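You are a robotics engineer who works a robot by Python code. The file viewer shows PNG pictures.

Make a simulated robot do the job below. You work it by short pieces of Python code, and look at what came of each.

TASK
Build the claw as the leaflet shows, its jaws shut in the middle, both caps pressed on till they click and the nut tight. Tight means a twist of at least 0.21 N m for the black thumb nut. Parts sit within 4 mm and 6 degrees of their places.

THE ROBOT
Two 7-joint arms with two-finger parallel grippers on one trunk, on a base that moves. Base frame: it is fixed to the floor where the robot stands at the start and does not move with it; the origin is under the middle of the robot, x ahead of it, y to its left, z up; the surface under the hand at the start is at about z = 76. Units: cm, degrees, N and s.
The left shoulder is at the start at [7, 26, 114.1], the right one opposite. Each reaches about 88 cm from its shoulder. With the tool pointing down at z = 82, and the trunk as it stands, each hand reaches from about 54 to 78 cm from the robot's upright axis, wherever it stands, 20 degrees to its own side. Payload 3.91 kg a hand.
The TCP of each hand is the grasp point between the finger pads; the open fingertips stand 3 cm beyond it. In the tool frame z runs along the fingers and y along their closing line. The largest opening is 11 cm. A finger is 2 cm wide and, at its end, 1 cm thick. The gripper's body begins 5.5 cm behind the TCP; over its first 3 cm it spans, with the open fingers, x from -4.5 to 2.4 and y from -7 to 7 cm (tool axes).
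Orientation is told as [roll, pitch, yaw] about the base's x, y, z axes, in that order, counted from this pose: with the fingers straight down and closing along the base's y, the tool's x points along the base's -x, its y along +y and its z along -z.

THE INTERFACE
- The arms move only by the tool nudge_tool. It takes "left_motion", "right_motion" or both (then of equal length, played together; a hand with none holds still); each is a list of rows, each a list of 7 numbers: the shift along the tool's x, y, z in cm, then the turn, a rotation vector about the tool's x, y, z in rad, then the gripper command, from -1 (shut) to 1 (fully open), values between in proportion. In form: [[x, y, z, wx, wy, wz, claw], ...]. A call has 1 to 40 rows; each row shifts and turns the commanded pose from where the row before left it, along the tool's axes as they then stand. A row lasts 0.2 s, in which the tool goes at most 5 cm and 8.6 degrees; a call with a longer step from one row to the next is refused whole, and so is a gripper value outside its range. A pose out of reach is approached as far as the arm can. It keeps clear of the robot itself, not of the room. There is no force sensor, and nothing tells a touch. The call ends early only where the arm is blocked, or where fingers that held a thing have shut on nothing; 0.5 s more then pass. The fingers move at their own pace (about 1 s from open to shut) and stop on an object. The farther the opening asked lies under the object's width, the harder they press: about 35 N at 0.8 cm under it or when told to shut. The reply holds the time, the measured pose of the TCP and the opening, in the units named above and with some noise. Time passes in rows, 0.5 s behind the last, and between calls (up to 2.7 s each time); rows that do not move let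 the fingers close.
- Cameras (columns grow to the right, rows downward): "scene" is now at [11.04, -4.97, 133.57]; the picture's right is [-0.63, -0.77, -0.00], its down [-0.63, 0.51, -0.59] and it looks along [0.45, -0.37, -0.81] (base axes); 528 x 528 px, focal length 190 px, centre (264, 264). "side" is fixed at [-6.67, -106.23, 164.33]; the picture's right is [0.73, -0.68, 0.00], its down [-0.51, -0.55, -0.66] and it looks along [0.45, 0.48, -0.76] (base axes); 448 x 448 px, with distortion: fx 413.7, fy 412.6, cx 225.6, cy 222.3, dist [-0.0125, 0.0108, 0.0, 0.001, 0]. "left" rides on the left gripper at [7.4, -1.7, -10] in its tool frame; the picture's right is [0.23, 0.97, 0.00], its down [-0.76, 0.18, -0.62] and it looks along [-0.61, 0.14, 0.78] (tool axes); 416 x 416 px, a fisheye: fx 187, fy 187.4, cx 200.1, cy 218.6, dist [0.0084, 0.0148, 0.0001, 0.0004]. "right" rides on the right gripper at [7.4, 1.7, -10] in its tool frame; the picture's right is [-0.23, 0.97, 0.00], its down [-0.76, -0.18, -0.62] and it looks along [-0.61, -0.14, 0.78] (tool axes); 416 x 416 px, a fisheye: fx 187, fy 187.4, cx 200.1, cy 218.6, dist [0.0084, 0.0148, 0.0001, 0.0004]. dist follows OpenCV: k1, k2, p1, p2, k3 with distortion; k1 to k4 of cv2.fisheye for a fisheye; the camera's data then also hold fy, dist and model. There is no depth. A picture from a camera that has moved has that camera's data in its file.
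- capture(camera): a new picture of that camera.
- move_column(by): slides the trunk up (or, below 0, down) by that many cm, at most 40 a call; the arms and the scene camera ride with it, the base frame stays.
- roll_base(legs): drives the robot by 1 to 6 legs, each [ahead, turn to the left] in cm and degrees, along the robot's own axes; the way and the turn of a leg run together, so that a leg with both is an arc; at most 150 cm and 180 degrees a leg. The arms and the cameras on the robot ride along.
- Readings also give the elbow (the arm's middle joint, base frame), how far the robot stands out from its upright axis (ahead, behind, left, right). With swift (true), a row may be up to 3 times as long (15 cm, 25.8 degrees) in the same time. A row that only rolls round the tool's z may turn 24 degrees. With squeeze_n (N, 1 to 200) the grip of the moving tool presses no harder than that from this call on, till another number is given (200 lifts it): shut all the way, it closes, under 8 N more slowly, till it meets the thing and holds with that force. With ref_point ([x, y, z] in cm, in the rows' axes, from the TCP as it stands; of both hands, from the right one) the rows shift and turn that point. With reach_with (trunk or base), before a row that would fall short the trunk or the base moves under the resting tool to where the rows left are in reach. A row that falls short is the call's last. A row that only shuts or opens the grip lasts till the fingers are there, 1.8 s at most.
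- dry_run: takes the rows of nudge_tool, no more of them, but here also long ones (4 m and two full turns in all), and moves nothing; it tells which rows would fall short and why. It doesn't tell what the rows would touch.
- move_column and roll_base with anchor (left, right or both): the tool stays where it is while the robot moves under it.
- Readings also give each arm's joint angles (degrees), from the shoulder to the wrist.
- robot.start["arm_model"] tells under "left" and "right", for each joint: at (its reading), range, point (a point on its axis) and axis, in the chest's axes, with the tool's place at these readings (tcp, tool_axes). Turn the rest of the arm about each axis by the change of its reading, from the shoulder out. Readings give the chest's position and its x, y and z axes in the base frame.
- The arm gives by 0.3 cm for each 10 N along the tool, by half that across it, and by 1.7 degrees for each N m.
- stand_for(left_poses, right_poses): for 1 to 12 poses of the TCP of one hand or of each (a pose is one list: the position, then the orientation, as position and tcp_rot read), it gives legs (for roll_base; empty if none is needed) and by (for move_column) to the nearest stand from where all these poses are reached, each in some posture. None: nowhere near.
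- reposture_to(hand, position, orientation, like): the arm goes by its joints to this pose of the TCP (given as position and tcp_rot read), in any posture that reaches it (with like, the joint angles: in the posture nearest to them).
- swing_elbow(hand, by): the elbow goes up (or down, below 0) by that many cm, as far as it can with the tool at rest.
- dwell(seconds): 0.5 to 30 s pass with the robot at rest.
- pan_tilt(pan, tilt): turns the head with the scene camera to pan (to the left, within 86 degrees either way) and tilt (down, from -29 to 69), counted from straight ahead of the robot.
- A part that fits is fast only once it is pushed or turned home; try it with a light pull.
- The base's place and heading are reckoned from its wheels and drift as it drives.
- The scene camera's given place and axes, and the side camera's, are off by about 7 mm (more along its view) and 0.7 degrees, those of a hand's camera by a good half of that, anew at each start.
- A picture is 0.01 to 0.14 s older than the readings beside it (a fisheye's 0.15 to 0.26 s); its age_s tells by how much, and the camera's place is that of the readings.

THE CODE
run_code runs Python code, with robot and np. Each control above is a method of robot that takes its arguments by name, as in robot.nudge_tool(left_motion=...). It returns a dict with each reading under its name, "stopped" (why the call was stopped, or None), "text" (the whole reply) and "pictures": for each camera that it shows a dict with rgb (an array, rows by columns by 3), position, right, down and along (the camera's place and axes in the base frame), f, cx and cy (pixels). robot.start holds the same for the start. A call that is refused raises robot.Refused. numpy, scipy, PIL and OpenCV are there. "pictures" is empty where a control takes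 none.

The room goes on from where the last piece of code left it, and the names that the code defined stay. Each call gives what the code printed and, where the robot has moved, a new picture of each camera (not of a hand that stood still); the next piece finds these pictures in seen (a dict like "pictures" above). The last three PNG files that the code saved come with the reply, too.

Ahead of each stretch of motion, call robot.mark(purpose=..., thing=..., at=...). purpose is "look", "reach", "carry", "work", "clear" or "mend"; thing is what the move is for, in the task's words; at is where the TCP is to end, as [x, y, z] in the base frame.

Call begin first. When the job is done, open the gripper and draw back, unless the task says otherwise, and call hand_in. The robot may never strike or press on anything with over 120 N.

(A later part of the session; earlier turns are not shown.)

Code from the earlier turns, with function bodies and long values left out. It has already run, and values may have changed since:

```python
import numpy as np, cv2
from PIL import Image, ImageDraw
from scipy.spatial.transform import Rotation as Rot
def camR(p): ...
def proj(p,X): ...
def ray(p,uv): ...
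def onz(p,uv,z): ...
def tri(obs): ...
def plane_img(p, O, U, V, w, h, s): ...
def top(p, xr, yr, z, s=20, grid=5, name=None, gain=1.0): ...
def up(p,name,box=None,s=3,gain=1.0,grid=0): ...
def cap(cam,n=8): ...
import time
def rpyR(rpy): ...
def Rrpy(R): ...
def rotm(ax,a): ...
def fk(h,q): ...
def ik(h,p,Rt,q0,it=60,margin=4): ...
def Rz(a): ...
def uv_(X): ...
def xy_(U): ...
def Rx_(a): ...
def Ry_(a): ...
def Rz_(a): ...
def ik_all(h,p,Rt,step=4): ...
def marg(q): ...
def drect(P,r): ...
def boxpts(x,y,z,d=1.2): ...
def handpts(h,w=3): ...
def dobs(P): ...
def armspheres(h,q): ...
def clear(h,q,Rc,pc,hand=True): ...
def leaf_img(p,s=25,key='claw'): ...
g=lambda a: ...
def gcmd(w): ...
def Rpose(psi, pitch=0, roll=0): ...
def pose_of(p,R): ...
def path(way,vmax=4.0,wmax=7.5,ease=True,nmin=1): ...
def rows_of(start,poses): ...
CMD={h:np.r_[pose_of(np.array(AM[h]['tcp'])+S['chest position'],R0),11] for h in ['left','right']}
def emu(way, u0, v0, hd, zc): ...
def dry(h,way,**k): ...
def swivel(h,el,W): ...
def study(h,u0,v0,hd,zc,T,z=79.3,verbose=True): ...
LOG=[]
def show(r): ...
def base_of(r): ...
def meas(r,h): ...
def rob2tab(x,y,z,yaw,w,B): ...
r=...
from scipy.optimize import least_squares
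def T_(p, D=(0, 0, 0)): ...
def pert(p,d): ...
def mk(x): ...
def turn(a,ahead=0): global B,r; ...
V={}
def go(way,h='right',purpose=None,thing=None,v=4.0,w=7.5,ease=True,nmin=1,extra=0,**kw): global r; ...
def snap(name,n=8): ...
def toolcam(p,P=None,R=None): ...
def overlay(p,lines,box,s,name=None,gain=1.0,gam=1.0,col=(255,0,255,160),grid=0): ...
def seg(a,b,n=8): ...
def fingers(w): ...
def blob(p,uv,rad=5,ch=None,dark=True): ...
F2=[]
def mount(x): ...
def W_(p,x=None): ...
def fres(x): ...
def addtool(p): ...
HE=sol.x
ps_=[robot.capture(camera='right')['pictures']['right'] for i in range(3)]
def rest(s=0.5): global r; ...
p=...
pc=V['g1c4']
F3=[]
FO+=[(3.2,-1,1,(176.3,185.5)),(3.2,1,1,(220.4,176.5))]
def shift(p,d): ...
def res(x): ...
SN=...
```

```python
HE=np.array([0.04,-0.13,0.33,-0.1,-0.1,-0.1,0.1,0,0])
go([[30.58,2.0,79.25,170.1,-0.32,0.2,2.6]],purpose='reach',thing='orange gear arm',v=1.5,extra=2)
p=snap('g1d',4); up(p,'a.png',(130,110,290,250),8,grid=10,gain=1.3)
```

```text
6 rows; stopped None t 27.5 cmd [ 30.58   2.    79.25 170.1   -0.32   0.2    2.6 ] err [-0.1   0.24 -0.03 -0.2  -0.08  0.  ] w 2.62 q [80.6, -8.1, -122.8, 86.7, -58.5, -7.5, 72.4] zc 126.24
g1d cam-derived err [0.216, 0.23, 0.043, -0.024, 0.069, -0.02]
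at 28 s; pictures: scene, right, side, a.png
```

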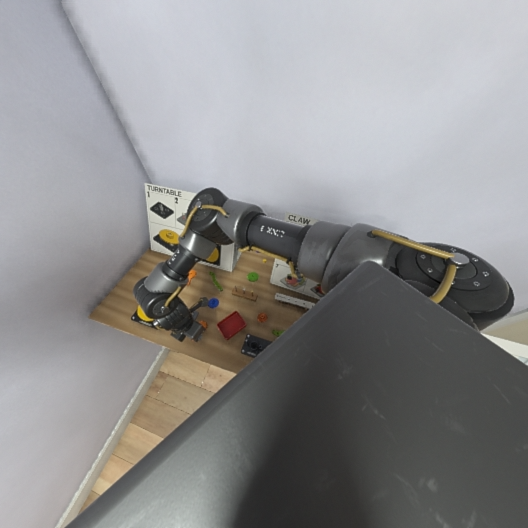

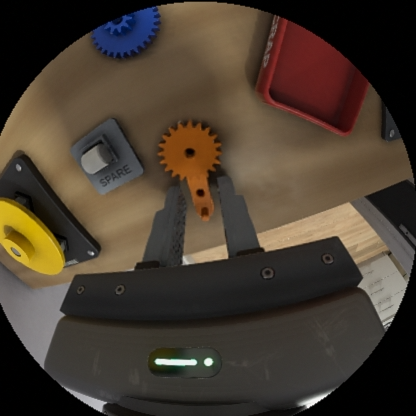

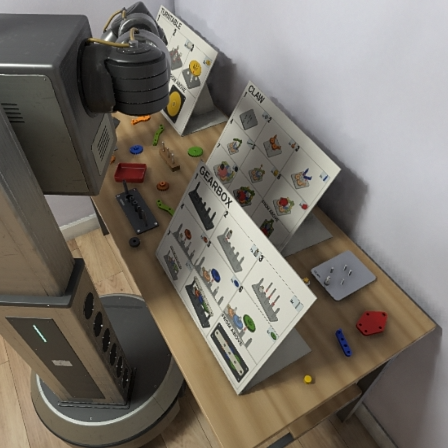

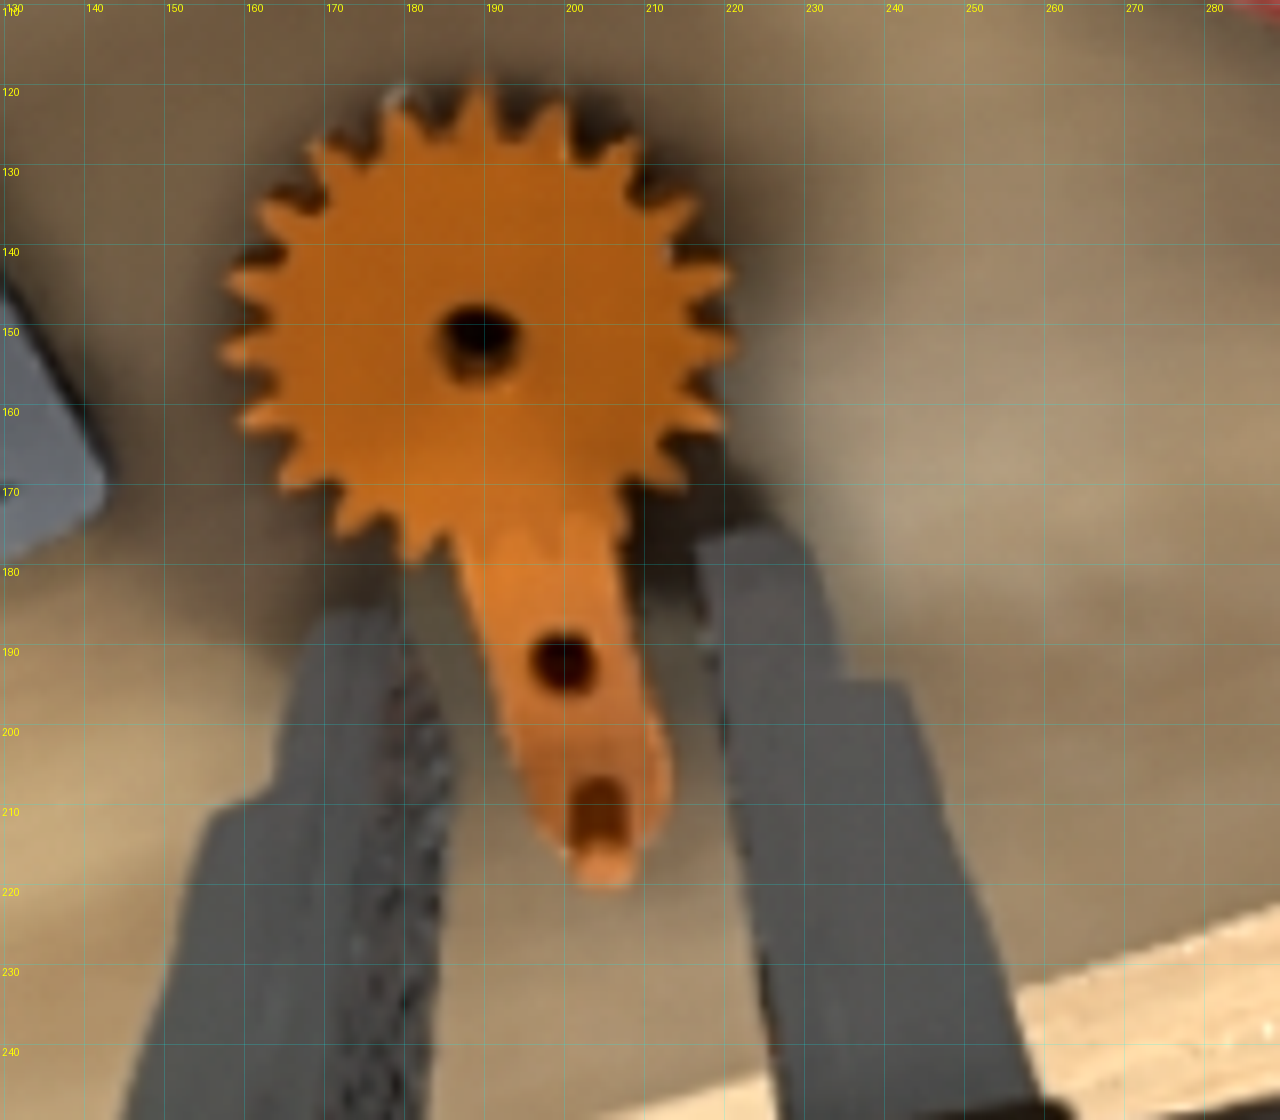

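```python
lib6=r'''
from scipy.special import ndtr
from scipy.optimize import least_squares
def d_seg(x,y,a,b):
    ex,ey=b[0]-a[0],b[1]-a[1]; t=np.clip(((x-a[0])*ex+(y-a[1])*ey)/(ex*ex+ey*ey),0,1)
    return np.hypot(x-a[0]-t*ex,y-a[1]-t*ey)
class Roi:
    def __init__(s,p,box):
        box=[int(max(0,box[0])),int(max(0,box[1])),int(min(p['rgb'].shape[1],box[2])),int(min(p['rgb'].shape[0],box[3]))]
        s.box=box; s.p=p; yy,xx=np.mgrid[box[1]:box[3],box[0]:box[2]]; s.uv=np.stack([xx,yy],-1).astype(float)
        q=dict(p); q['right'],q['down'],q['along']=np.eye(3); s.d=ray(q,s.uv)
        a=p['rgbf'][box[1]:box[3],box[0]:box[2]].astype(float)
        Y=a@[.299,.587,.114]; s.I=np.stack([Y,.35*(a[...,0]-Y),.3*(a[...,2]-Y)],-1); s.w=np.ones(Y.shape); s.sig=0.75
    def setcam(s,c): s.o=np.asarray(c['position'],float); s.D=s.d@camR(c); s.cam=c
    def local(s,pose):
        R=Rz(pose[3])
        if len(pose)>4: R=R@Ry_(-np.radians(pose[4]))@Rx_(np.radians(pose[5]))
        s.lo=R.T@(s.o-np.asarray(pose[:3])); D=s.D@R; s.dz=np.minimum(D[...,2],-1e-3); s.sx=D[...,0]/s.dz; s.sy=D[...,1]/s.dz
    def at(s,z): return s.lo[0]+(z-s.lo[2])*s.sx, s.lo[1]+(z-s.lo[2])*s.sy
    def cov(s,d,z=0): return ndtr(-d/(s.sig*(z-s.lo[2])/s.dz/s.p['f']))
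    def prism(s,f,z0,z1,n=5):
        ds=[f(*s.at(z)) for z in np.linspace(z1,z0,n)]
        return s.cov(np.min(ds,0),z1),s.cov(ds[0],z1)
    def disc(s,c,rad,z): x,y=s.at(z); return s.cov(np.hypot(x-c[0],y-c[1])-rad,z)
    def cyl(s,c,rad,z0,z1):
        x0,y0=s.at(z0); ex=(z1-z0)*s.sx; ey=(z1-z0)*s.sy
        t=np.clip(((c[0]-x0)*ex+(c[1]-y0)*ey)/(ex*ex+ey*ey+1e-9),0,1)
        return s.cov(np.hypot(x0+t*ex-c[0],y0+t*ey-c[1])-rad,z1)
def compose(objs):
    """objs: back to front, each a list of nested masks (outer first)"""
    M=[np.ones_like(objs[0][0])]
    for o in objs:
        o=list(o)
        for i in range(1,len(o)): o[i]=np.minimum(o[i],o[i-1])
        M=[m*(1-o[0]) for m in M]+[o[i]-o[i+1] for i in range(len(o)-1)]+[o[-1]]
    return np.stack(M,-1)
def colorfit(roi,M,sw=2.5,lam=2e-3):
    K=M.shape[-1]; h,w=M.shape[:2]; Mw=M*roi.w[...,None]
    g=np.linalg.solve(np.einsum('hwi,hwj->ij',Mw,M)+1e-3*np.eye(K),np.einsum('hwi,hwc->ic',Mw,roi.I))
    def bl(a):
        sh=a.shape; a=cv2.GaussianBlur(a.reshape(h,w,-1),(0,0),sw); return a[::2,::2].reshape((a[::2,::2].shape[0],a[::2,::2].shape[1])+sh[2:])
    G=bl(Mw[...,:,None]*M[...,None,:])+lam*np.eye(K); b=bl(Mw[...,:,None]*roi.I[...,None,:])+lam*g
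    C=np.linalg.solve(G,b); hh,ww=C.shape[:2]
    C2=np.repeat(np.repeat(C,2,0),2,1); C2[1:-1:2]=0.5*(C2[0:-2:2]+C2[2::2]); C2[:,1:-1:2]=0.5*(C2[:,0:-2:2]+C2[:,2::2])
    return np.einsum('hwk,hwkc->hwc',M,C2[:h,:w])
def fit(rois,render,P,free,prior={},steps={},nfev=25,verbose=True):
    """render(roi,i,P)->objs"""
    P=dict(P); x0=np.array([P[k] for k in free],float)
    sc=np.array([steps.get(k,10.0 if k.startswith(('psi','ph','tilt')) else 1.0) for k in free])
    def f(x):
        Q=dict(P); Q.update(zip(free,x0+x*sc)); o=[]
        for i,R_ in enumerate(rois):
            M=compose(render(R_,i,Q)); R_.M=M; R_.J=colorfit(R_,M); o.append(((R_.I-R_.J)*np.sqrt(R_.w)[...,None])[R_.w>0.01].ravel()/6)
        return np.r_[np.concatenate(o),[(Q[k]-m)/s*3 for k,(m,s) in prior.items()]]
    def jac(x):
        f0=f(x); return np.stack([(f(x+0.004*e)-f0)/0.004 for e in np.eye(len(x))],1)
    s=least_squares(f,np.zeros(len(free)),jac,x_scale=0.05,max_nfev=nfev,xtol=1e-3,ftol=1e-4); f(s.x)
    P.update(zip(free,x0+s.x*sc)); sd=3*np.sqrt(np.diag(np.linalg.pinv(s.jac.T@s.jac)))*sc
    if verbose: print('cost %.0f '%s.cost+' '.join('%s=%.3f(%.3f)'%(k,P[k],e) for k,e in zip(free,sd)))
    P['cost']=s.cost
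    return P
def viz(rois,name,s=7,gam=0.7):
    ims=[]
    for R_ in rois:
        b=R_.box; a=255*(R_.p['rgbf'][b[1]:b[3],b[0]:b[2]]/255)**gam; a=cv2.resize(a.astype(np.float32),None,fx=s,fy=s,interpolation=cv2.INTER_CUBIC)
        C=np.cumsum(R_.M,-1)[...,:-1].astype(np.float32)
        lab=sum((cv2.resize(C[...,k],None,fx=s,fy=s,interpolation=cv2.INTER_CUBIC)<0.5).astype(int) for k in range(C.shape[-1]))
        e=np.zeros(lab.shape,bool); e[1:]|=lab[1:]!=lab[:-1]; e[:,1:]|=lab[:,1:]!=lab[:,:-1]
        a*= (0.75+0.25*cv2.resize(R_.w.astype(np.float32),None,fx=s,fy=s))[...,None]
        a[e]=0.4*a[e]+0.6*np.array([0,255,255]); ims.append(np.clip(a,0,255).astype(np.uint8))
    H=max(i.shape[0] for i in ims)
    Image.fromarray(np.hstack([np.pad(i,((0,H-i.shape[0]),(0,4),(0,0))) for i in ims])).save(name)
def bbox(c,X,m=6):
    uv=proj(c,np.array(X,float)); return [uv[:,0].min()-m,uv[:,1].min()-m,uv[:,0].max()+m+1,uv[:,1].max()+m+1]
def place(pose,X): return np.asarray(X,float)@Rz(pose[3]).T+np.asarray(pose[:3])
def band(roi,objs,wd=3.5):
    M=compose(objs); e=(M.max(-1)<0.9).astype(np.uint8)
    return (cv2.distanceTransform(1-e,cv2.DIST_L2,3)<wd).astype(float)
def gear_sdf(P,ph):
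    def f(x,y):
        r=np.hypot(x,y); pt=2*np.pi/P['N']; a=np.abs((np.arctan2(y,x)-np.radians(ph)+pt/2)%pt-pt/2)
        t=np.maximum(r-P['Ro'],(a*r-(P['tw']+P['ts']*(P['Ro']-r)))*0.93)
        return np.minimum(np.minimum(t,r-P['Rr']),d_seg(x,y,(0,0),(P['La'],0))-P['aw'])
    return f
def r_gear(R_,pose,P,ph,hole=True):
    # pose: top face centre
    R_.local(pose); S_,T=R_.prism(gear_sdf(P,ph),-P['th'],0)
    H=R_.disc((P['Lh'],0),P['hr'],0)
    if hole: H=np.maximum(H,R_.disc((0,0),P['hr'],0))
    tp=R_.disc((P['La'],0),P['pr']-P['pc'],P['gpg'])
    return [[S_,T,H],[np.maximum(tp,R_.cyl((P['La'],0),P['pr'],0,P['gpg']-P['pc'])),R_.disc((P['La'],0),P['pr'],P['gpg']-P['pc'])]]
'''
open('lib6.py','w').write(lib6); exec(lib6)
def fingermask(roi,w,grow=1.5,zlo=3.0):
    c=toolcam(roi.p,*mount(HE)); m=np.zeros(roi.w.shape,np.uint8)
    for s in(-1,1):
        for (z0,z1,t) in[(0.3,zlo,1.15),(-5.5,0.4,1.8)]:
            X=np.array([[x,s*(w/2+y),z] for x in(-1,1) for y in(0.1,t) for z in np.linspace(z0,z1,4)])
            uv=proj(c,X)-roi.box[:2]; cv2.fillConvexPoly(m,cv2.convexHull(np.round(uv*16).astype(np.int32)),1,shift=4)
    return (cv2.distanceTransform(1-m,cv2.DIST_L2,3)>grow).astype(float)
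G=dict(N=22,Ro=2.16,Rr=1.77,tw=0.05,ts=0.35,La=4.75,aw=0.7,Lh=3.13,hr=0.33,th=0.8,pr=0.28,pc=0.03,gpg=0.9)
P=dict(G,u=34.38,v=1.66,z=77.05,psi=170,ph=4.1,**{'d%d%d'%(i,j):0 for i in range(3) for j in range(3)})
keys=['g1a','g1c4','g1d']
def rend(R_,i,Q):
    R_.setcam(shift(W_(V[keys[i]]),np.array([Q['d%d%d'%(i,j)] for j in range(3)])))
    return r_gear(R_,(Q['u'],Q['v'],Q['z'],Q['psi']),Q,Q['ph'])
rois=[]
for i,k in enumerate(keys):
    R_=Roi(V[k],bbox(W_(V[k]),place((34.38,1.66,77,170),[[-2.2,2.2,0],[-2.2,-2.2,0],[5.6,1,1],[5.6,-1,1],[1,2.2,0],[1,-2.2,0]]),4))
    R_.w=band(R_,rend(R_,i,P))*fingermask(R_,V[k].get('w',11)); rois.append(R_)
t=time.time()
P=fit(rois,rend,P,['u','v','z','psi','ph','d00','d01','d10','d11'],prior={k:(0,0.1) for k in ['d00','d01','d10','d11']})
P=fit(rois,rend,P,['u','v','z','psi','ph','d00','d01','d10','d11','Ro','Rr','tw','ts','La','aw','Lh','hr','th','pr','gpg'],prior={k:(0,0.05) for k in ['d00','d01','d10','d11']})
print(time.time()-t); viz(rois,'a.png',8)
```

```text
cost 6888 u=34.362(0.006) v=1.538(0.005) z=77.198(0.017) psi=169.725(0.094) ph=2.237(0.128) d00=-0.109(0.015) d01=-0.140(0.014) d10=-0.076(0.005) d11=-0.062(0.005)
cost 5721 u=34.391(0.011) v=1.510(0.008) z=77.400(0.040) psi=169.840(0.094) ph=1.716(0.129) d00=-0.055(0.016) d01=-0.154(0.015) d10=-0.075(0.005) d11=-0.069(0.005) Ro=2.148(0.010) Rr=1.688(0.008) tw=0.132(0.007) ts=-0.060(0.021) La=4.583(0.025) aw=0.663(0.008) Lh=3.064(0.012) hr=0.315(0.004) th=0.715(0.024) pr=0.261(0.010) gpg=1.103(0.033)
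20.063839435577393
at 28 s; pictures: a.png
```

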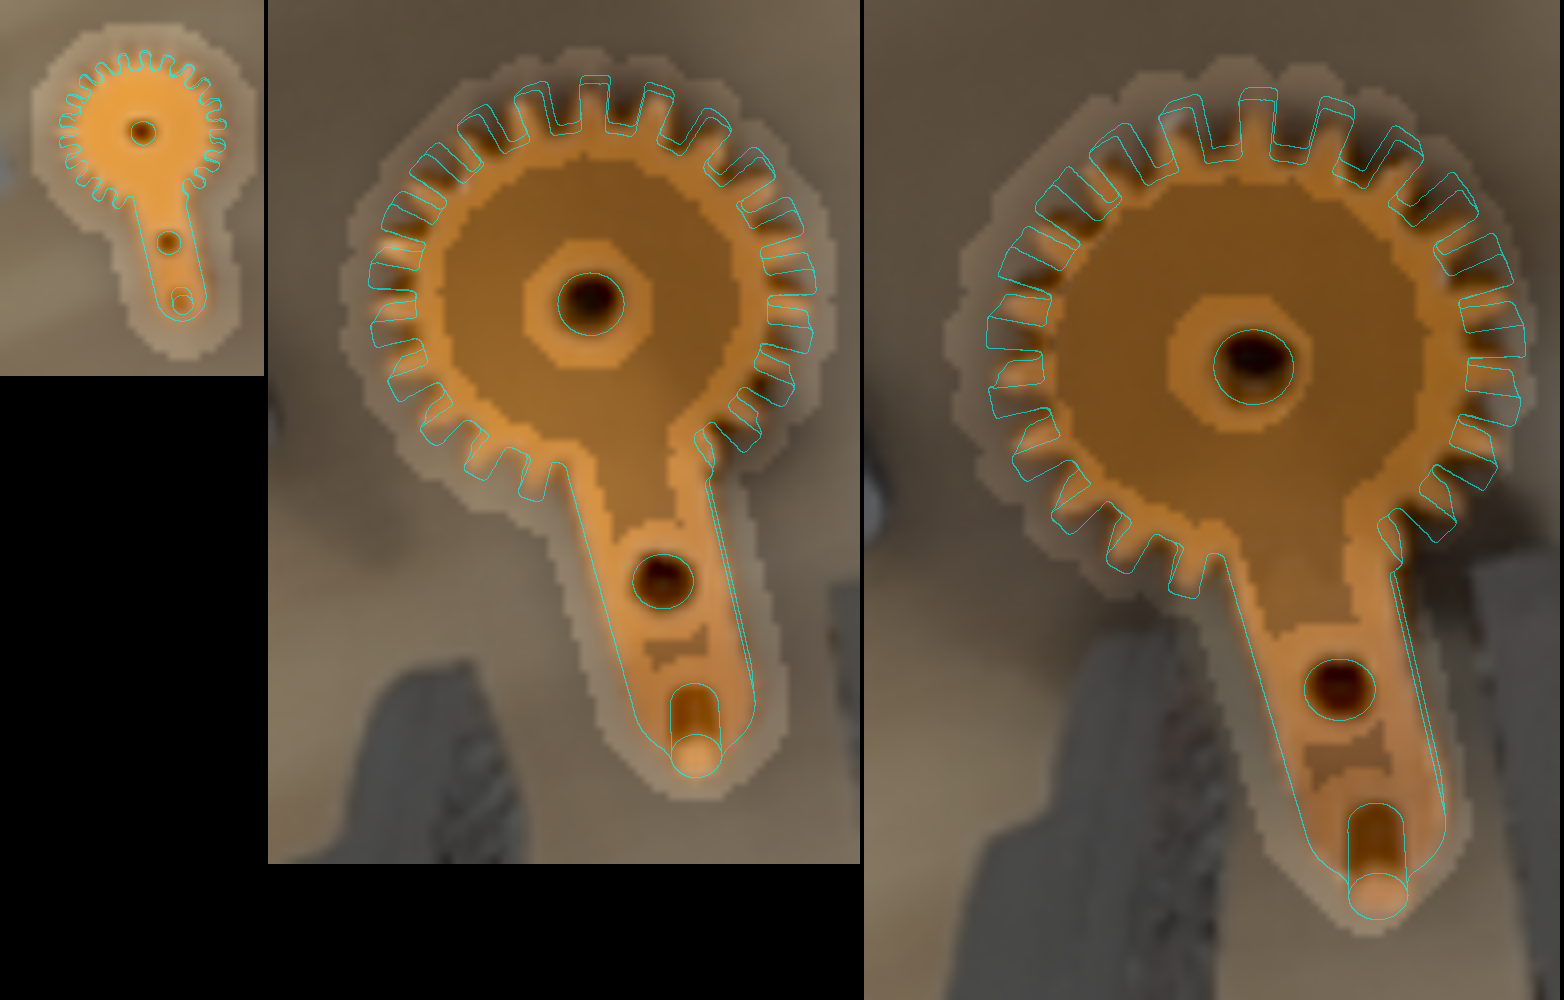

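```python
lib7=r'''
from scipy.ndimage import map_coordinates, gaussian_filter
def gray(p):
    if 'Y' not in p: p['Y']=np.log(p['rgbf']@np.array([.299,.587,.114])+8)
    return p['Y']
def patch(c,Y,X,hs,n):
    a=np.linspace(-hs,hs,n); Gd=np.stack(np.meshgrid(a,a,[0],indexing='ij'),-1)[:,:,0]+X
    uv=proj(c,Gd); return map_coordinates(Y,[uv[...,1],uv[...,0]],order=1,mode='nearest'),uv
def validmask(p):
    m=np.zeros((416,416),np.uint8); cv2.circle(m,(200,218),210,1,-1); m[232:]=0
    c=toolcam(p,*mount(HE)); w=p.get('w',11)
    for s in(-1,1):
        X=np.array([[x,s*(w/2+y),z] for x in(-1.3,1.3) for y in(-0.1,2) for z in (3.2,0,-3,-5.5)])
        cv2.fillConvexPoly(m,cv2.convexHull(np.round(proj(c,X)).astype(np.int32)),0)
    return m
def match(cref,cs,z,excl=None,nmax=80,hpx=6,srch=0.5,q=0.03):
    Y0=gray(cref); vm=cv2.erode(validmask(cref),np.ones((13,13),np.uint8))
    if excl is not None: vm=vm*excl
    pts=cv2.goodFeaturesToTrack(gaussian_filter(Y0,0.8).astype(np.float32),nmax,q,7,mask=vm,blockSize=7)[:,0]
    vms=[validmask(c) for c in cs]; out=[]; cache={}
    def blurY(c,s):
        k=(id(c),round(s*3))
        if k not in cache: cache[k]=gaussian_filter(gray(c),max(0.4,k[1]/3))
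        return cache[k]
    for u0 in pts:
        X=onz(cref,u0,z); d0=np.linalg.norm(X-cref['position']); row=[u0.astype(float)]
        for c,m in zip(cs,vms):
            d1=np.linalg.norm(X-c['position']); hs=hpx*max(d0,d1)**.5*d0**.5/187*1.15
            A,_=patch(cref,blurY(cref,0.8*np.sqrt(max((d1/d0)**2-1,0))),X,hs,15); A=(A-A.mean())/A.std(); Y1=blurY(c,0.8*np.sqrt(max((d0/d1)**2-1,0)))
            def f(d):
                Bp,uv=patch(c,Y1,X+[d[0],d[1],0],hs,15); return ((Bp-Bp.mean())/(Bp.std()+1e-9)-A).ravel()
            st=hs/7; k=int(srch/st)+1; Bg,_=patch(c,Y1,X,hs+k*st,15+2*k)
            cc=cv2.matchTemplate(Bg.astype(np.float32),A.astype(np.float32),cv2.TM_CCOEFF_NORMED); i,j=np.unravel_index(np.argmax(cc),cc.shape)
            d0_=np.array([(i-k)*st,(j-k)*st]); s=least_squares(lambda x:f(d0_+x-1),[1,1],diff_step=0.01,x_scale=0.05); u=proj(c,X+np.r_[d0_+s.x-1,0])
            ok=1-s.cost/225>0.93 and 8<u[0]<408 and 8<u[1]<408 and m[int(u[1])-5:int(u[1])+6,int(u[0])-5:int(u[0])+6].all()
            row.append(u if ok else None)
        if sum(u is not None for u in row)>1: out.append(row)
    return out
'''
open('lib7.py','w').write(lib7); exec(lib7)
keys=['g1d','g1c4','g1a','g1b']
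t=time.time(); MT=match(W_(V['g1d']),[W_(V[k]) for k in keys[1:]],77.0,srch=1.0,q=0.01)
MT+=[[None]+m for m in match(W_(V['g1c4']),[W_(V[k]) for k in keys[2:]],77.0,srch=1.0,q=0.01)]
print(len(MT),time.time()-t,[sum(m[i] is not None for m in MT) for i in range(4)])
def pertw(p,d):
    q=dict(p); q['position']=p['position']+d[:3]; q['right'],q['down'],q['along']=camR(p)@Rot.from_rotvec(np.radians(d[3:6])).as_matrix().T; return q
def tri_all(cs,MT):
    U=np.array([[(u if u is not None else [200,200]) for u in m] for m in MT],float); ok=np.array([[u is not None for u in m] for m in MT])
    A=np.zeros((len(MT),3,3)); b=np.zeros((len(MT),3))
    for i,c in enumerate(cs):
        d=ray(c,U[:,i]); M=(np.eye(3)-d[:,:,None]*d[:,None,:])*ok[:,i,None,None]/(c['position'][2]-76)**2; A+=M; b+=M@c['position']
    X=np.linalg.solve(A,b[...,None])[...,0]
    E=np.stack([(proj(c,X)-U[:,i])*ok[:,i,None] for i,c in enumerate(cs)],1)
    return X,E,ok
def res(x):
    cs=[pertw(W_(V[k],x),x[9+6*i:15+6*i]) for i,k in enumerate(keys)]
    X,E,ok=tri_all(cs,MT)
    return np.r_[fres(x[:9]),E[ok].ravel()/0.3,x[9:]/np.r_[np.tile([.07,.07,.07,.07,.07,.07],3),[.3]*6]]
sol=least_squares(res,np.r_[HE,np.zeros(24)],loss='soft_l1'); x=sol.x; print(x[:9]); print(np.round(x[9:].reshape(-1,6),3))
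cs=[pertw(W_(V[k],x),x[9+6*i:15+6*i]) for i,k in enumerate(keys)]; X,E,ok=tri_all(cs,MT); print(np.median(np.abs(E[ok])))
im=top(cs[2],(26,48),(-20,24),77,32,0); d=ImageDraw.Draw(im)
for Xi,o,e in zip(X,ok,E):
    if o.sum()>=3 and np.abs(e).max()<0.6: a,b=(24-Xi[1])*32,(48-Xi[0])*32; d.ellipse([a-2,b-2,a+2,b+2],fill='cyan'); d.text((a+3,b),'%.2f'%(Xi[2]-76),fill='white')
im.save('a.png')
for c,k in zip(cs,keys):
    if 'cmd' in V[k]: print(k,c['position']-V[k]['tR']@mount(x)[0]-V[k]['cmd'][:3])
```

```text
78 1.7760658264160156 [42, 73, 18, 52]
[ 0.07 -0.09  0.39  0.04 -0.32 -0.04  0.1  -0.01 -0.01]
[[ 0.11  0.02  0.01  0.04 -0.04 -0.05]
 [-0.02  0.01 -0.01 -0.06  0.02  0.08]
 [-0.06 -0.02  0.01 -0.02  0.05 -0.01]
 [-0.   -0.12 -0.14  0.26 -0.27 -0.22]]
0.06752750838543875
g1d [0.33 0.25 0.05]
g1c4 [0.33 0.29 0.02]
g1b [ 0.22  0.13 -0.13]
at 28 s; pictures: a.png
```

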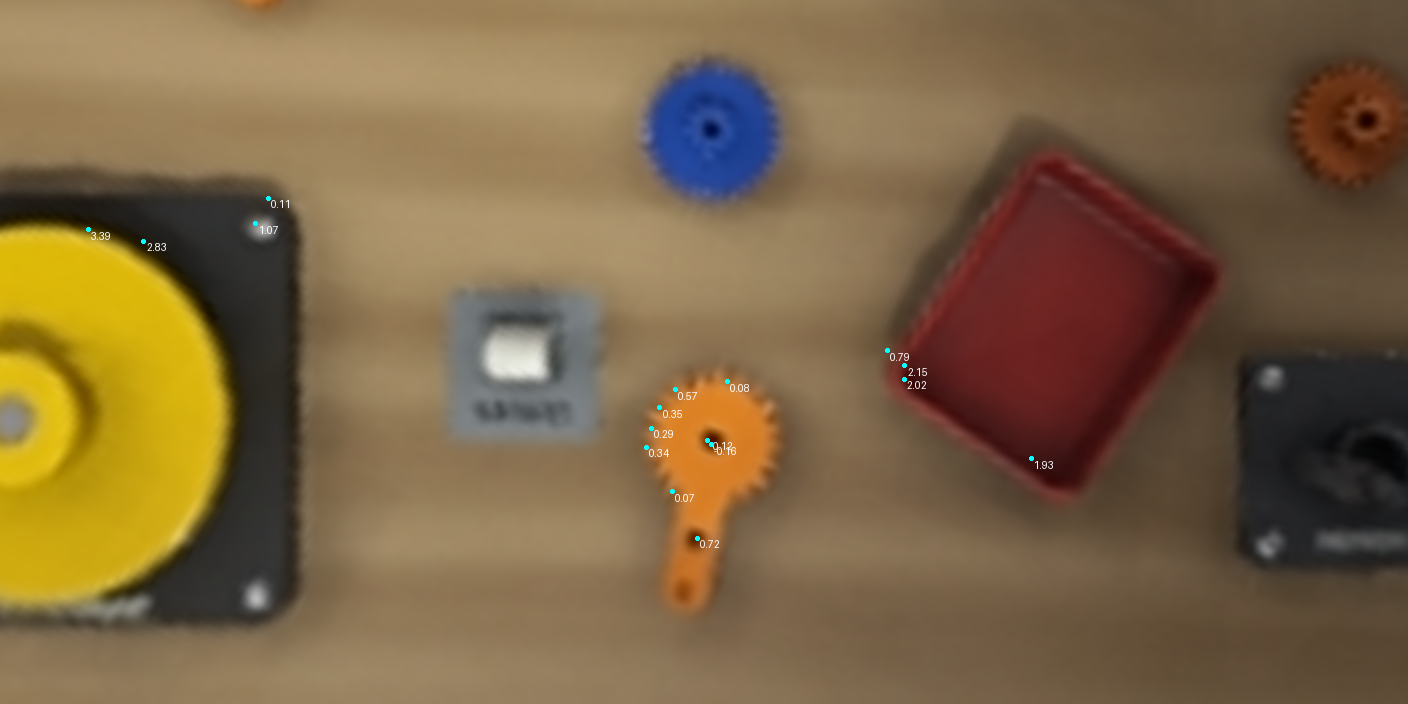

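```python
HE=x[:9].copy()
go([[30.58,2.0,79.0,170.1,-0.32,0.2,2.6]],purpose='reach',thing='orange gear arm',v=1.5,extra=2)
p=snap('g1e',4)
cd=cs[0]; Xd=X.copy(); okd=ok.copy()
M2=match(W_(V['g1d']),[W_(p)],77.0,srch=0.4,q=0.01)
PX=[];PU=[];P0_=[]
for m in M2:
    for mm,Xi,o in zip(MT,Xd,okd):
        if mm[0] is not None and np.allclose(mm[0],m[0]) and 75.5<Xi[2]<81: PX.append(onz(cd,m[0],Xi[2])); PU.append(m[1])
PX=np.array(PX);PU=np.array(PU)
s=least_squares(lambda d:(proj(pertw(cd,d),PX)-PU).ravel()/0.2,np.zeros(6),loss='soft_l1'); print(len(PX),np.round(s.x,3).tolist(),np.median(np.abs(s.fun)))
up(p,'a.png',(130,110,290,250),8,grid=10,gain=1.3)
```

```text
3 rows; stopped None t 28.2 cmd [ 30.58   2.    79.   170.1   -0.32   0.2    2.6 ] err [-0.25  0.26  0.   -0.2  -0.08  0.  ] w 2.62 q [80.3, -8.2, -122.9, 86.3, -58.4, -7.6, 72.2] zc 126.24
g1e cam-derived err [0.305, 0.119, 0.107, 0.047, -0.058, -0.015]
37 [0.025, -0.03, -0.253, 0.02, 0.22, 0.015] 0.4716143087217972
at 28 s; pictures: scene, side, a.png
```

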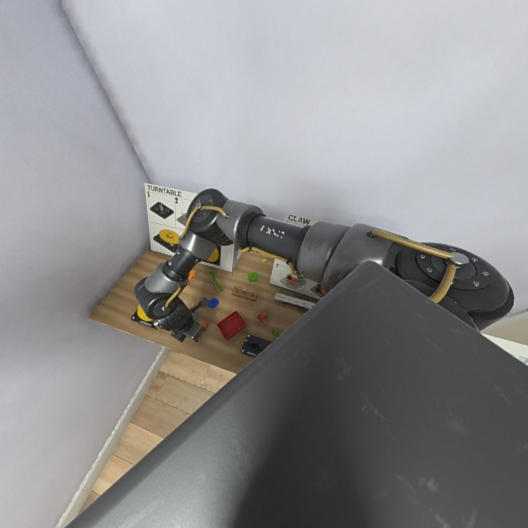

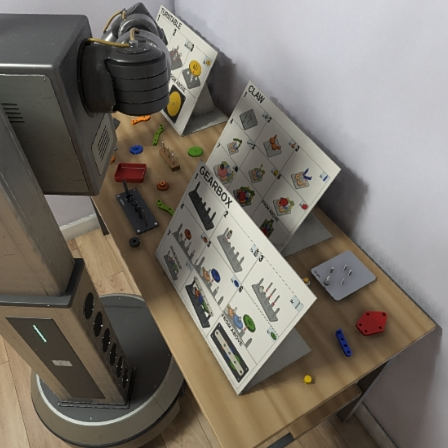

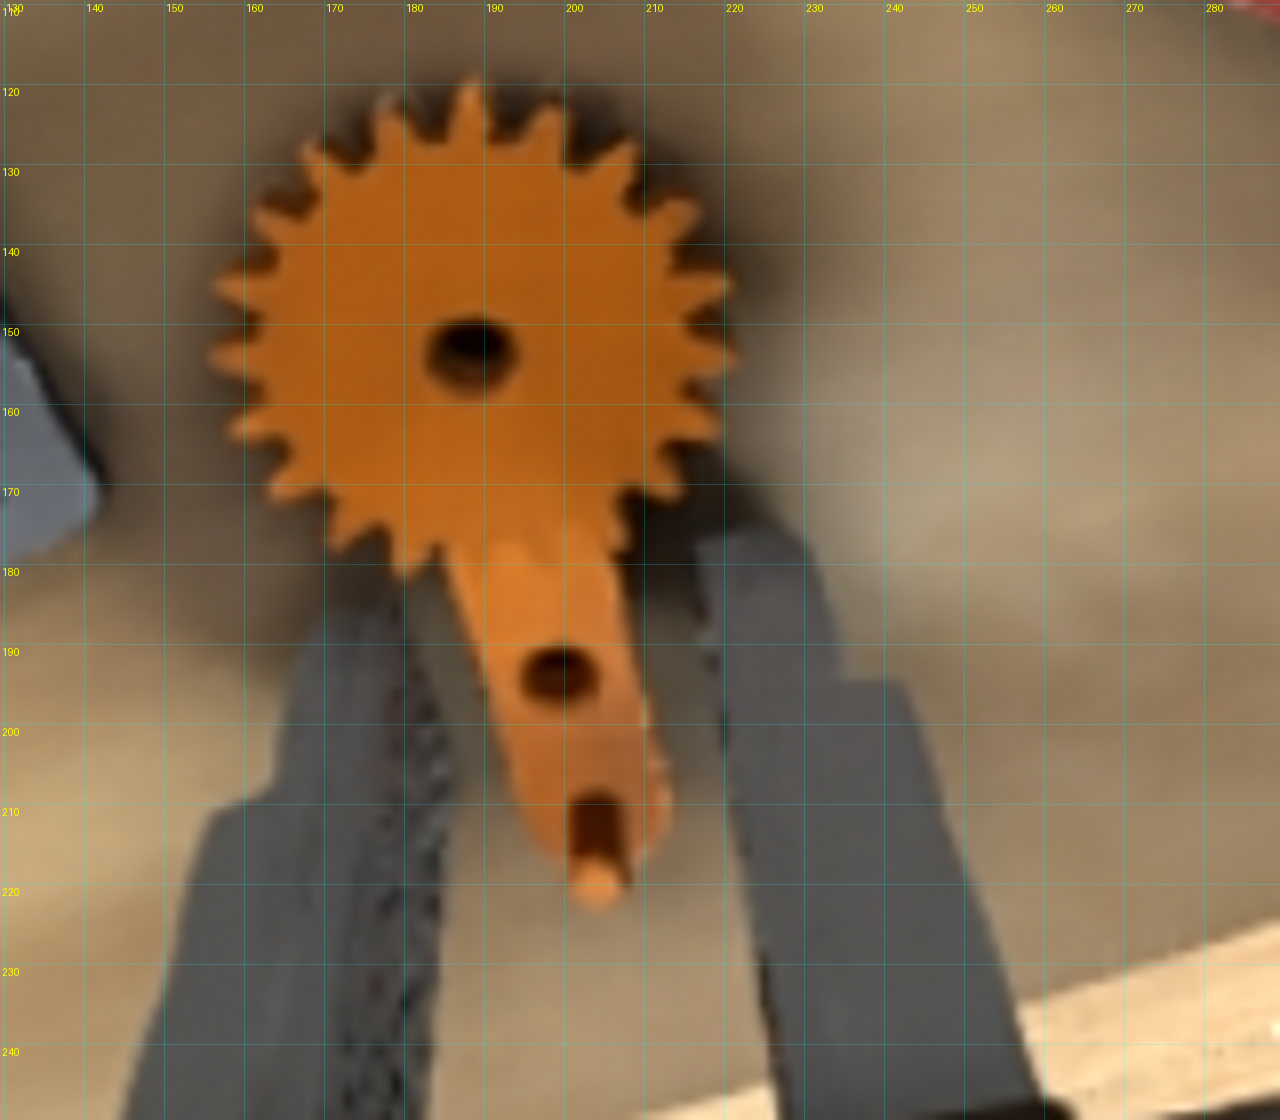

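```python
go([[30.58,2.0,78.72,170.1,-0.32,0.2,2.6]],purpose='reach',thing='orange gear arm',v=1.5,extra=2)
p=snap('g1f',4)
M2=match(W_(V['g1d']),[W_(p)],77.0,srch=0.5,q=0.01)
PX=[];PU=[]
for m in M2:
    for mm,Xi,o in zip(MT,Xd,okd):
        if mm[0] is not None and np.allclose(mm[0],m[0]) and 75.5<Xi[2]<81: PX.append(onz(cd,m[0],Xi[2])); PU.append(m[1])
PX=np.array(PX);PU=np.array(PU)
s=least_squares(lambda d:(proj(pertw(cd,d),PX)-PU).ravel()/0.2,np.zeros(6),loss='soft_l1'); print(len(PX),np.round(s.x,3).tolist(),np.median(np.abs(s.fun)))
up(p,'a.png',(130,110,290,250),8,grid=10,gain=1.3)
```

```text
3 rows; stopped None t 29.0 cmd [ 30.58   2.    78.72 170.1   -0.32   0.2    2.6 ] err [-0.27  0.24  0.26 -0.1   0.22 -0.2 ] w 2.63 q [80.2, -8.0, -122.9, 86.5, -58.2, -7.9, 72.1] zc 126.25
g1f cam-derived err [0.217, 0.239, 0.233, 0.057, 0.145, -0.345]
36 [0.014, -0.085, -0.289, 0.253, 0.217, -0.006] 0.4746936142470304
at 29 s; pictures: scene, side, a.png
```

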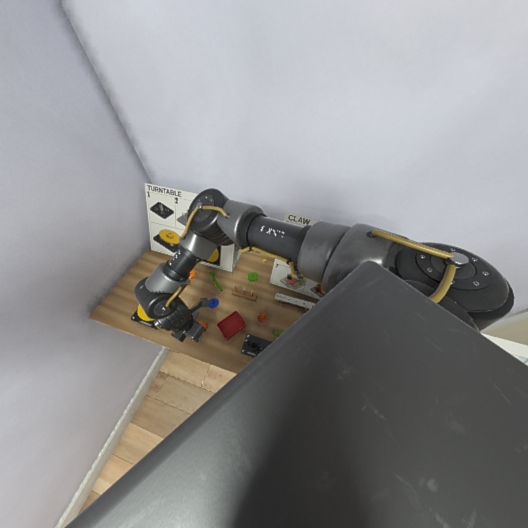

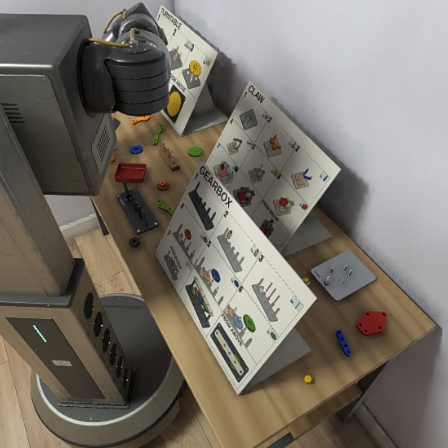

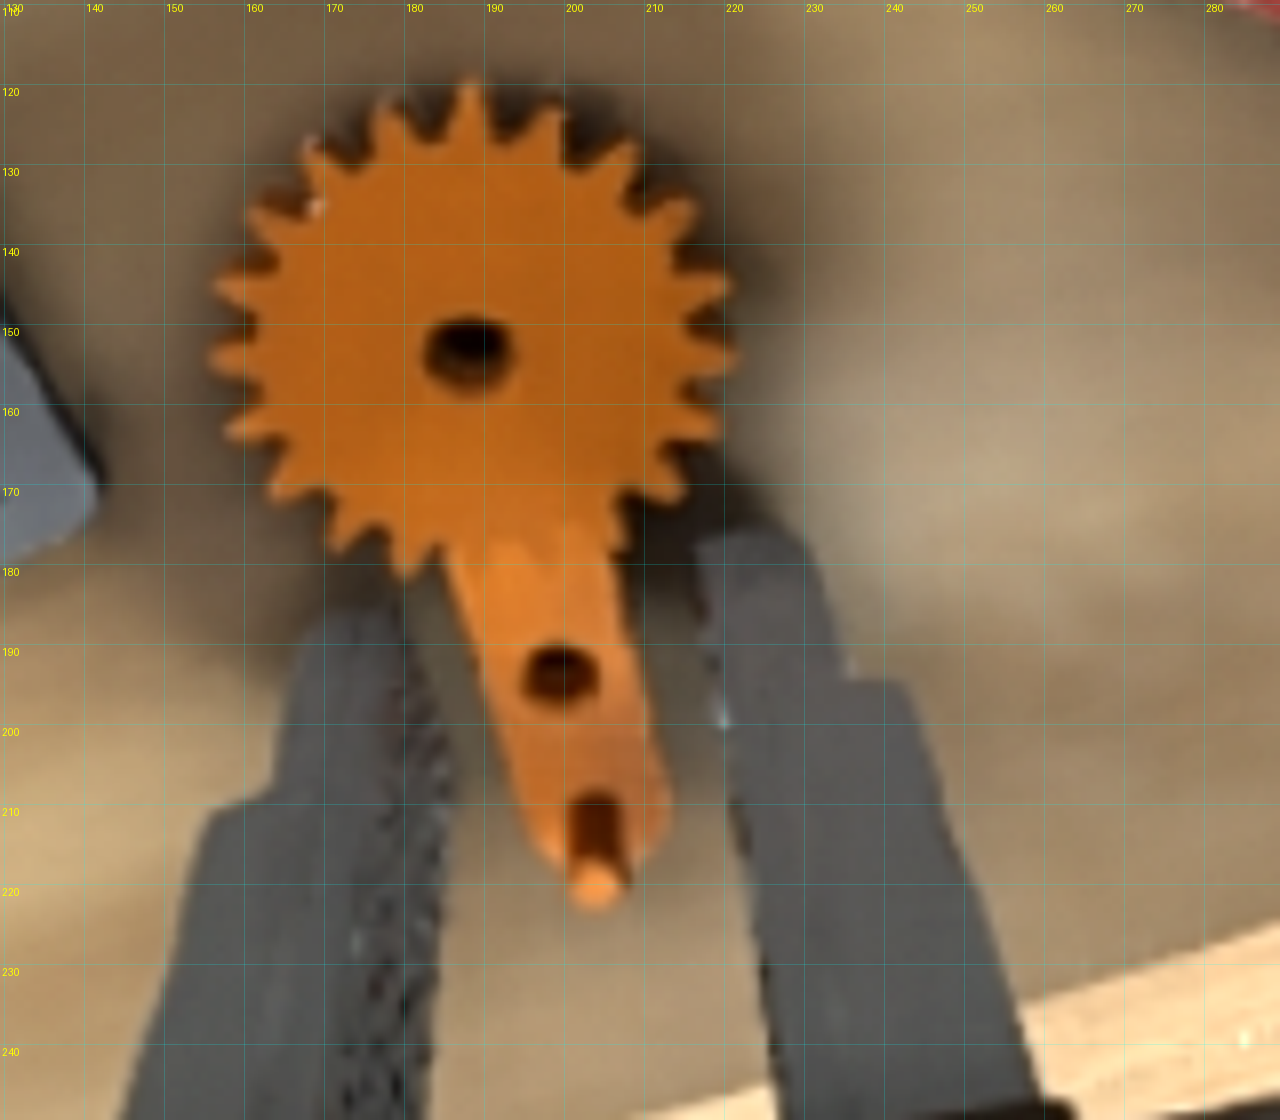

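```python
def grip(w,h='right',purpose=None,thing=None,extra=0,**kw):
    global r
    if purpose: robot.mark(purpose=purpose,thing=thing,at=[float(x) for x in xy_(CMD[h][:3])])
    r=robot.nudge_tool(**{h+'_motion':[[0,0,0,0,0,0,gcmd(w)]]*(1+extra)},**kw); CMD[h][6]=w
    print('grip',r[h+'_grip_width'],r['stopped'],r['clock'],meas(r,h)-CMD[h][:6])
    LOG.append(dict({k:v for k,v in r.items() if k!='pictures'},cmd={k:v.copy() for k,v in CMD.items()}))
go([[30.58,2.0,79.08,170.1,-0.32,0.2,2.0]],purpose='reach',thing='orange gear arm')
grip(0,extra=1)
p=snap('g1g',4); up(p,'a.png',(130,110,290,250),8,grid=10,gain=1.3)
```

```text
1 rows; stopped None t 29.8 cmd [ 30.58   2.    79.08 170.1   -0.32   0.2    2.  ] err [-0.07  0.13 -0.05 -0.1   0.22 -0.2 ] w 2.05 q [80.3, -7.9, -122.7, 86.9, -58.3, -8.0, 72.3] zc 126.24
grip 1.3 None 30.6 [-0.09  0.16 -0.05 -0.1   0.12 -0.2 ]
g1g cam-derived err [0.119, 0.097, 0.021, -0.058, 0.095, -0.169]
at 31 s; pictures: scene, right, side, a.png
```

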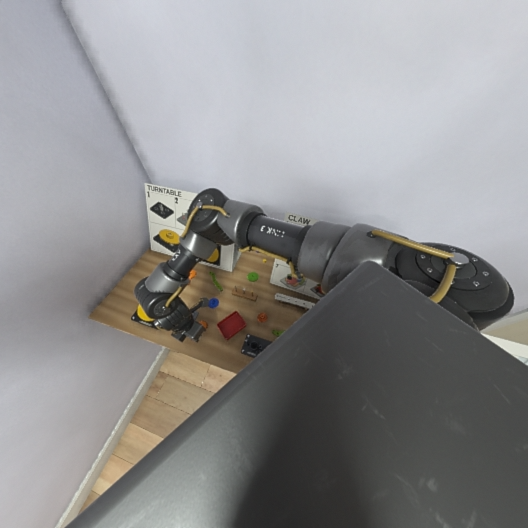

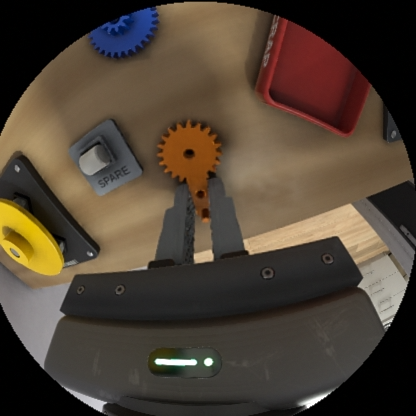

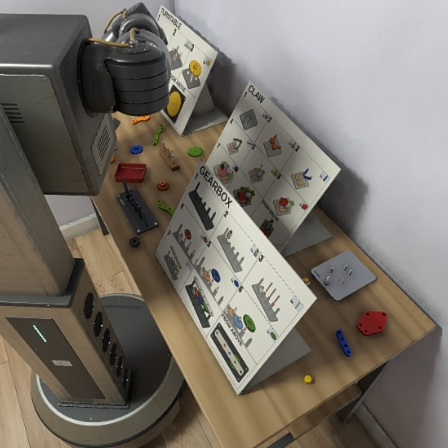

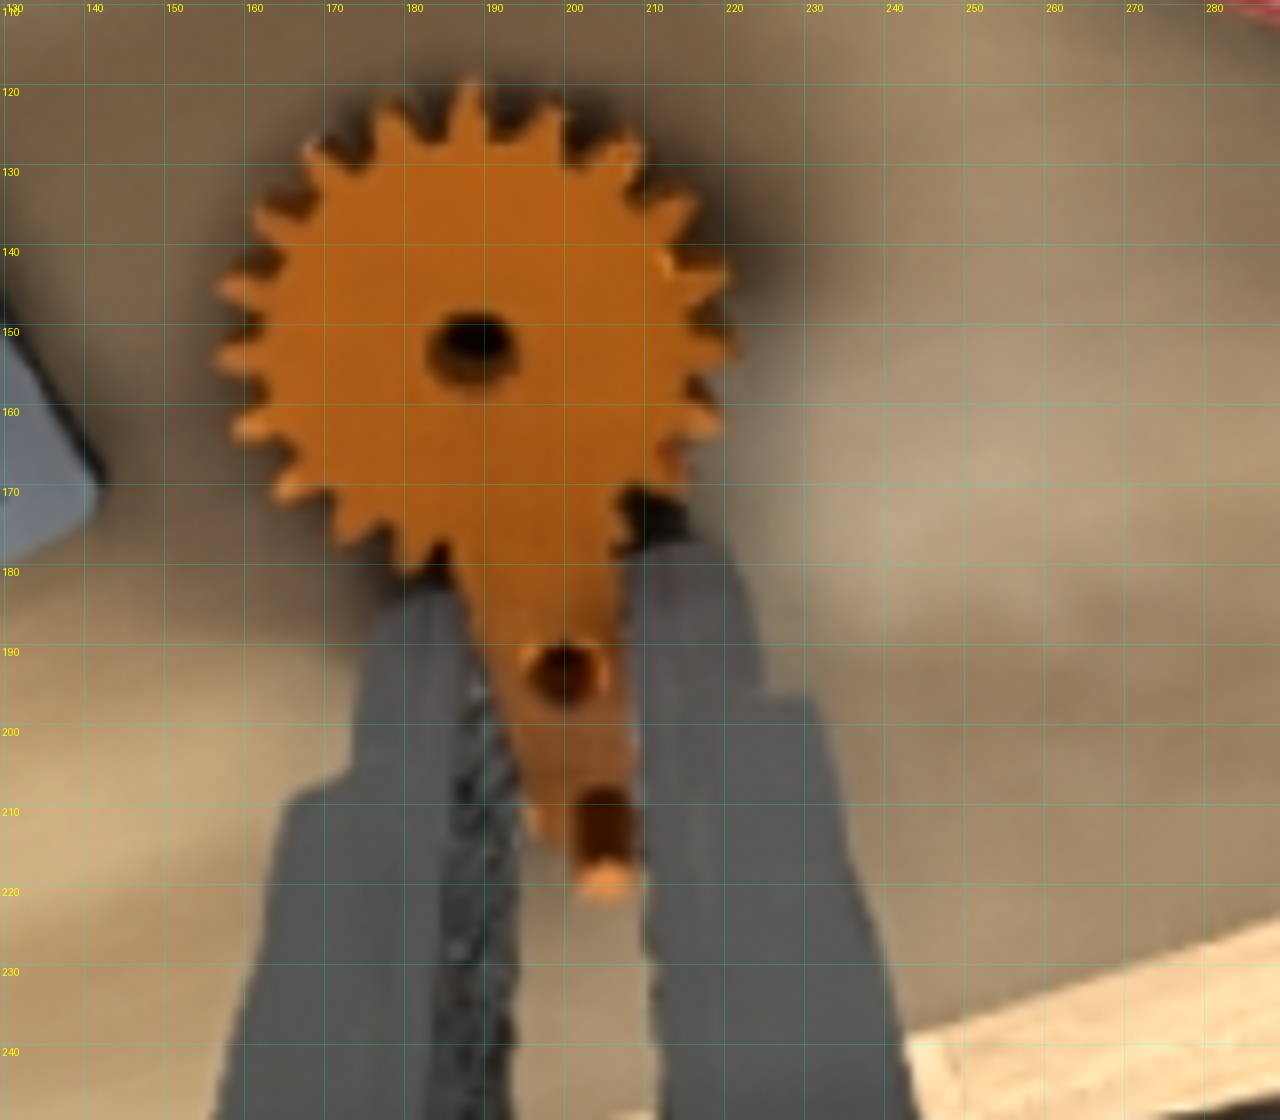

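```python
way=[[30.8,2.0,84,168,-0.3,0.2,0],[42,-3,101,125,-0.3,0.2,0],[58.4,-10.2,108.7,66,-0.3,0.2,0]]
d=dry('right',way,v=4,w=7.5); print(d)
if 'every row' in d[1]:
    go(way,purpose='carry',thing='orange gear arm')
    robot.mark(purpose='carry',thing='orange gear arm',at=[float(x) for x in xy_([60,-55,108.7])])
    turn(-49)
    rest(); p=snap('p1a',4); up(p,'a.png',None,3)
    top(W_(p),(52,86),(-94,-54),76.5,28,2,'b.png')
```

```text
(16, 'every row is in reach')
17 rows; stopped None t 34.5 cmd [ 58.4 -10.2 108.7  66.   -0.3   0.2   0. ] err [-0.1   0.04 -0.14  0.1  -0.1   0.1 ] w 1.3 q [121.4, 40.1, -118.7, 118.5, -72.0, 17.6, 156.2] zc 126.03
stopped None t 37.8
left [ 46.5    6.14 118.22  81.7    0.2   -0.1 ] w 11.0 q [144.8, 47.0, -129.6, 123.4, -74.7, 30.9, -127.1] el [ 27.  21. 147.]
right [ 58.49 -56.67 108.75  15.7   -0.4    0.4 ] w 1.3 q [121.4, 40.1, -118.7, 118.5, -72.0, 17.7, 156.2] el [ 48. -78. 141.]
base [  9.05 -33.72] 6.9 chest z 126.03
cmd [ 58.63 -56.74 108.7   15.8   -0.3    0.2    0.  ]
p1a cam-derived err [-0.12, 0.053, -0.22, -0.162, -0.097, 0.171]
at 38 s; pictures: scene, right, left, side, a.png, b.png
```

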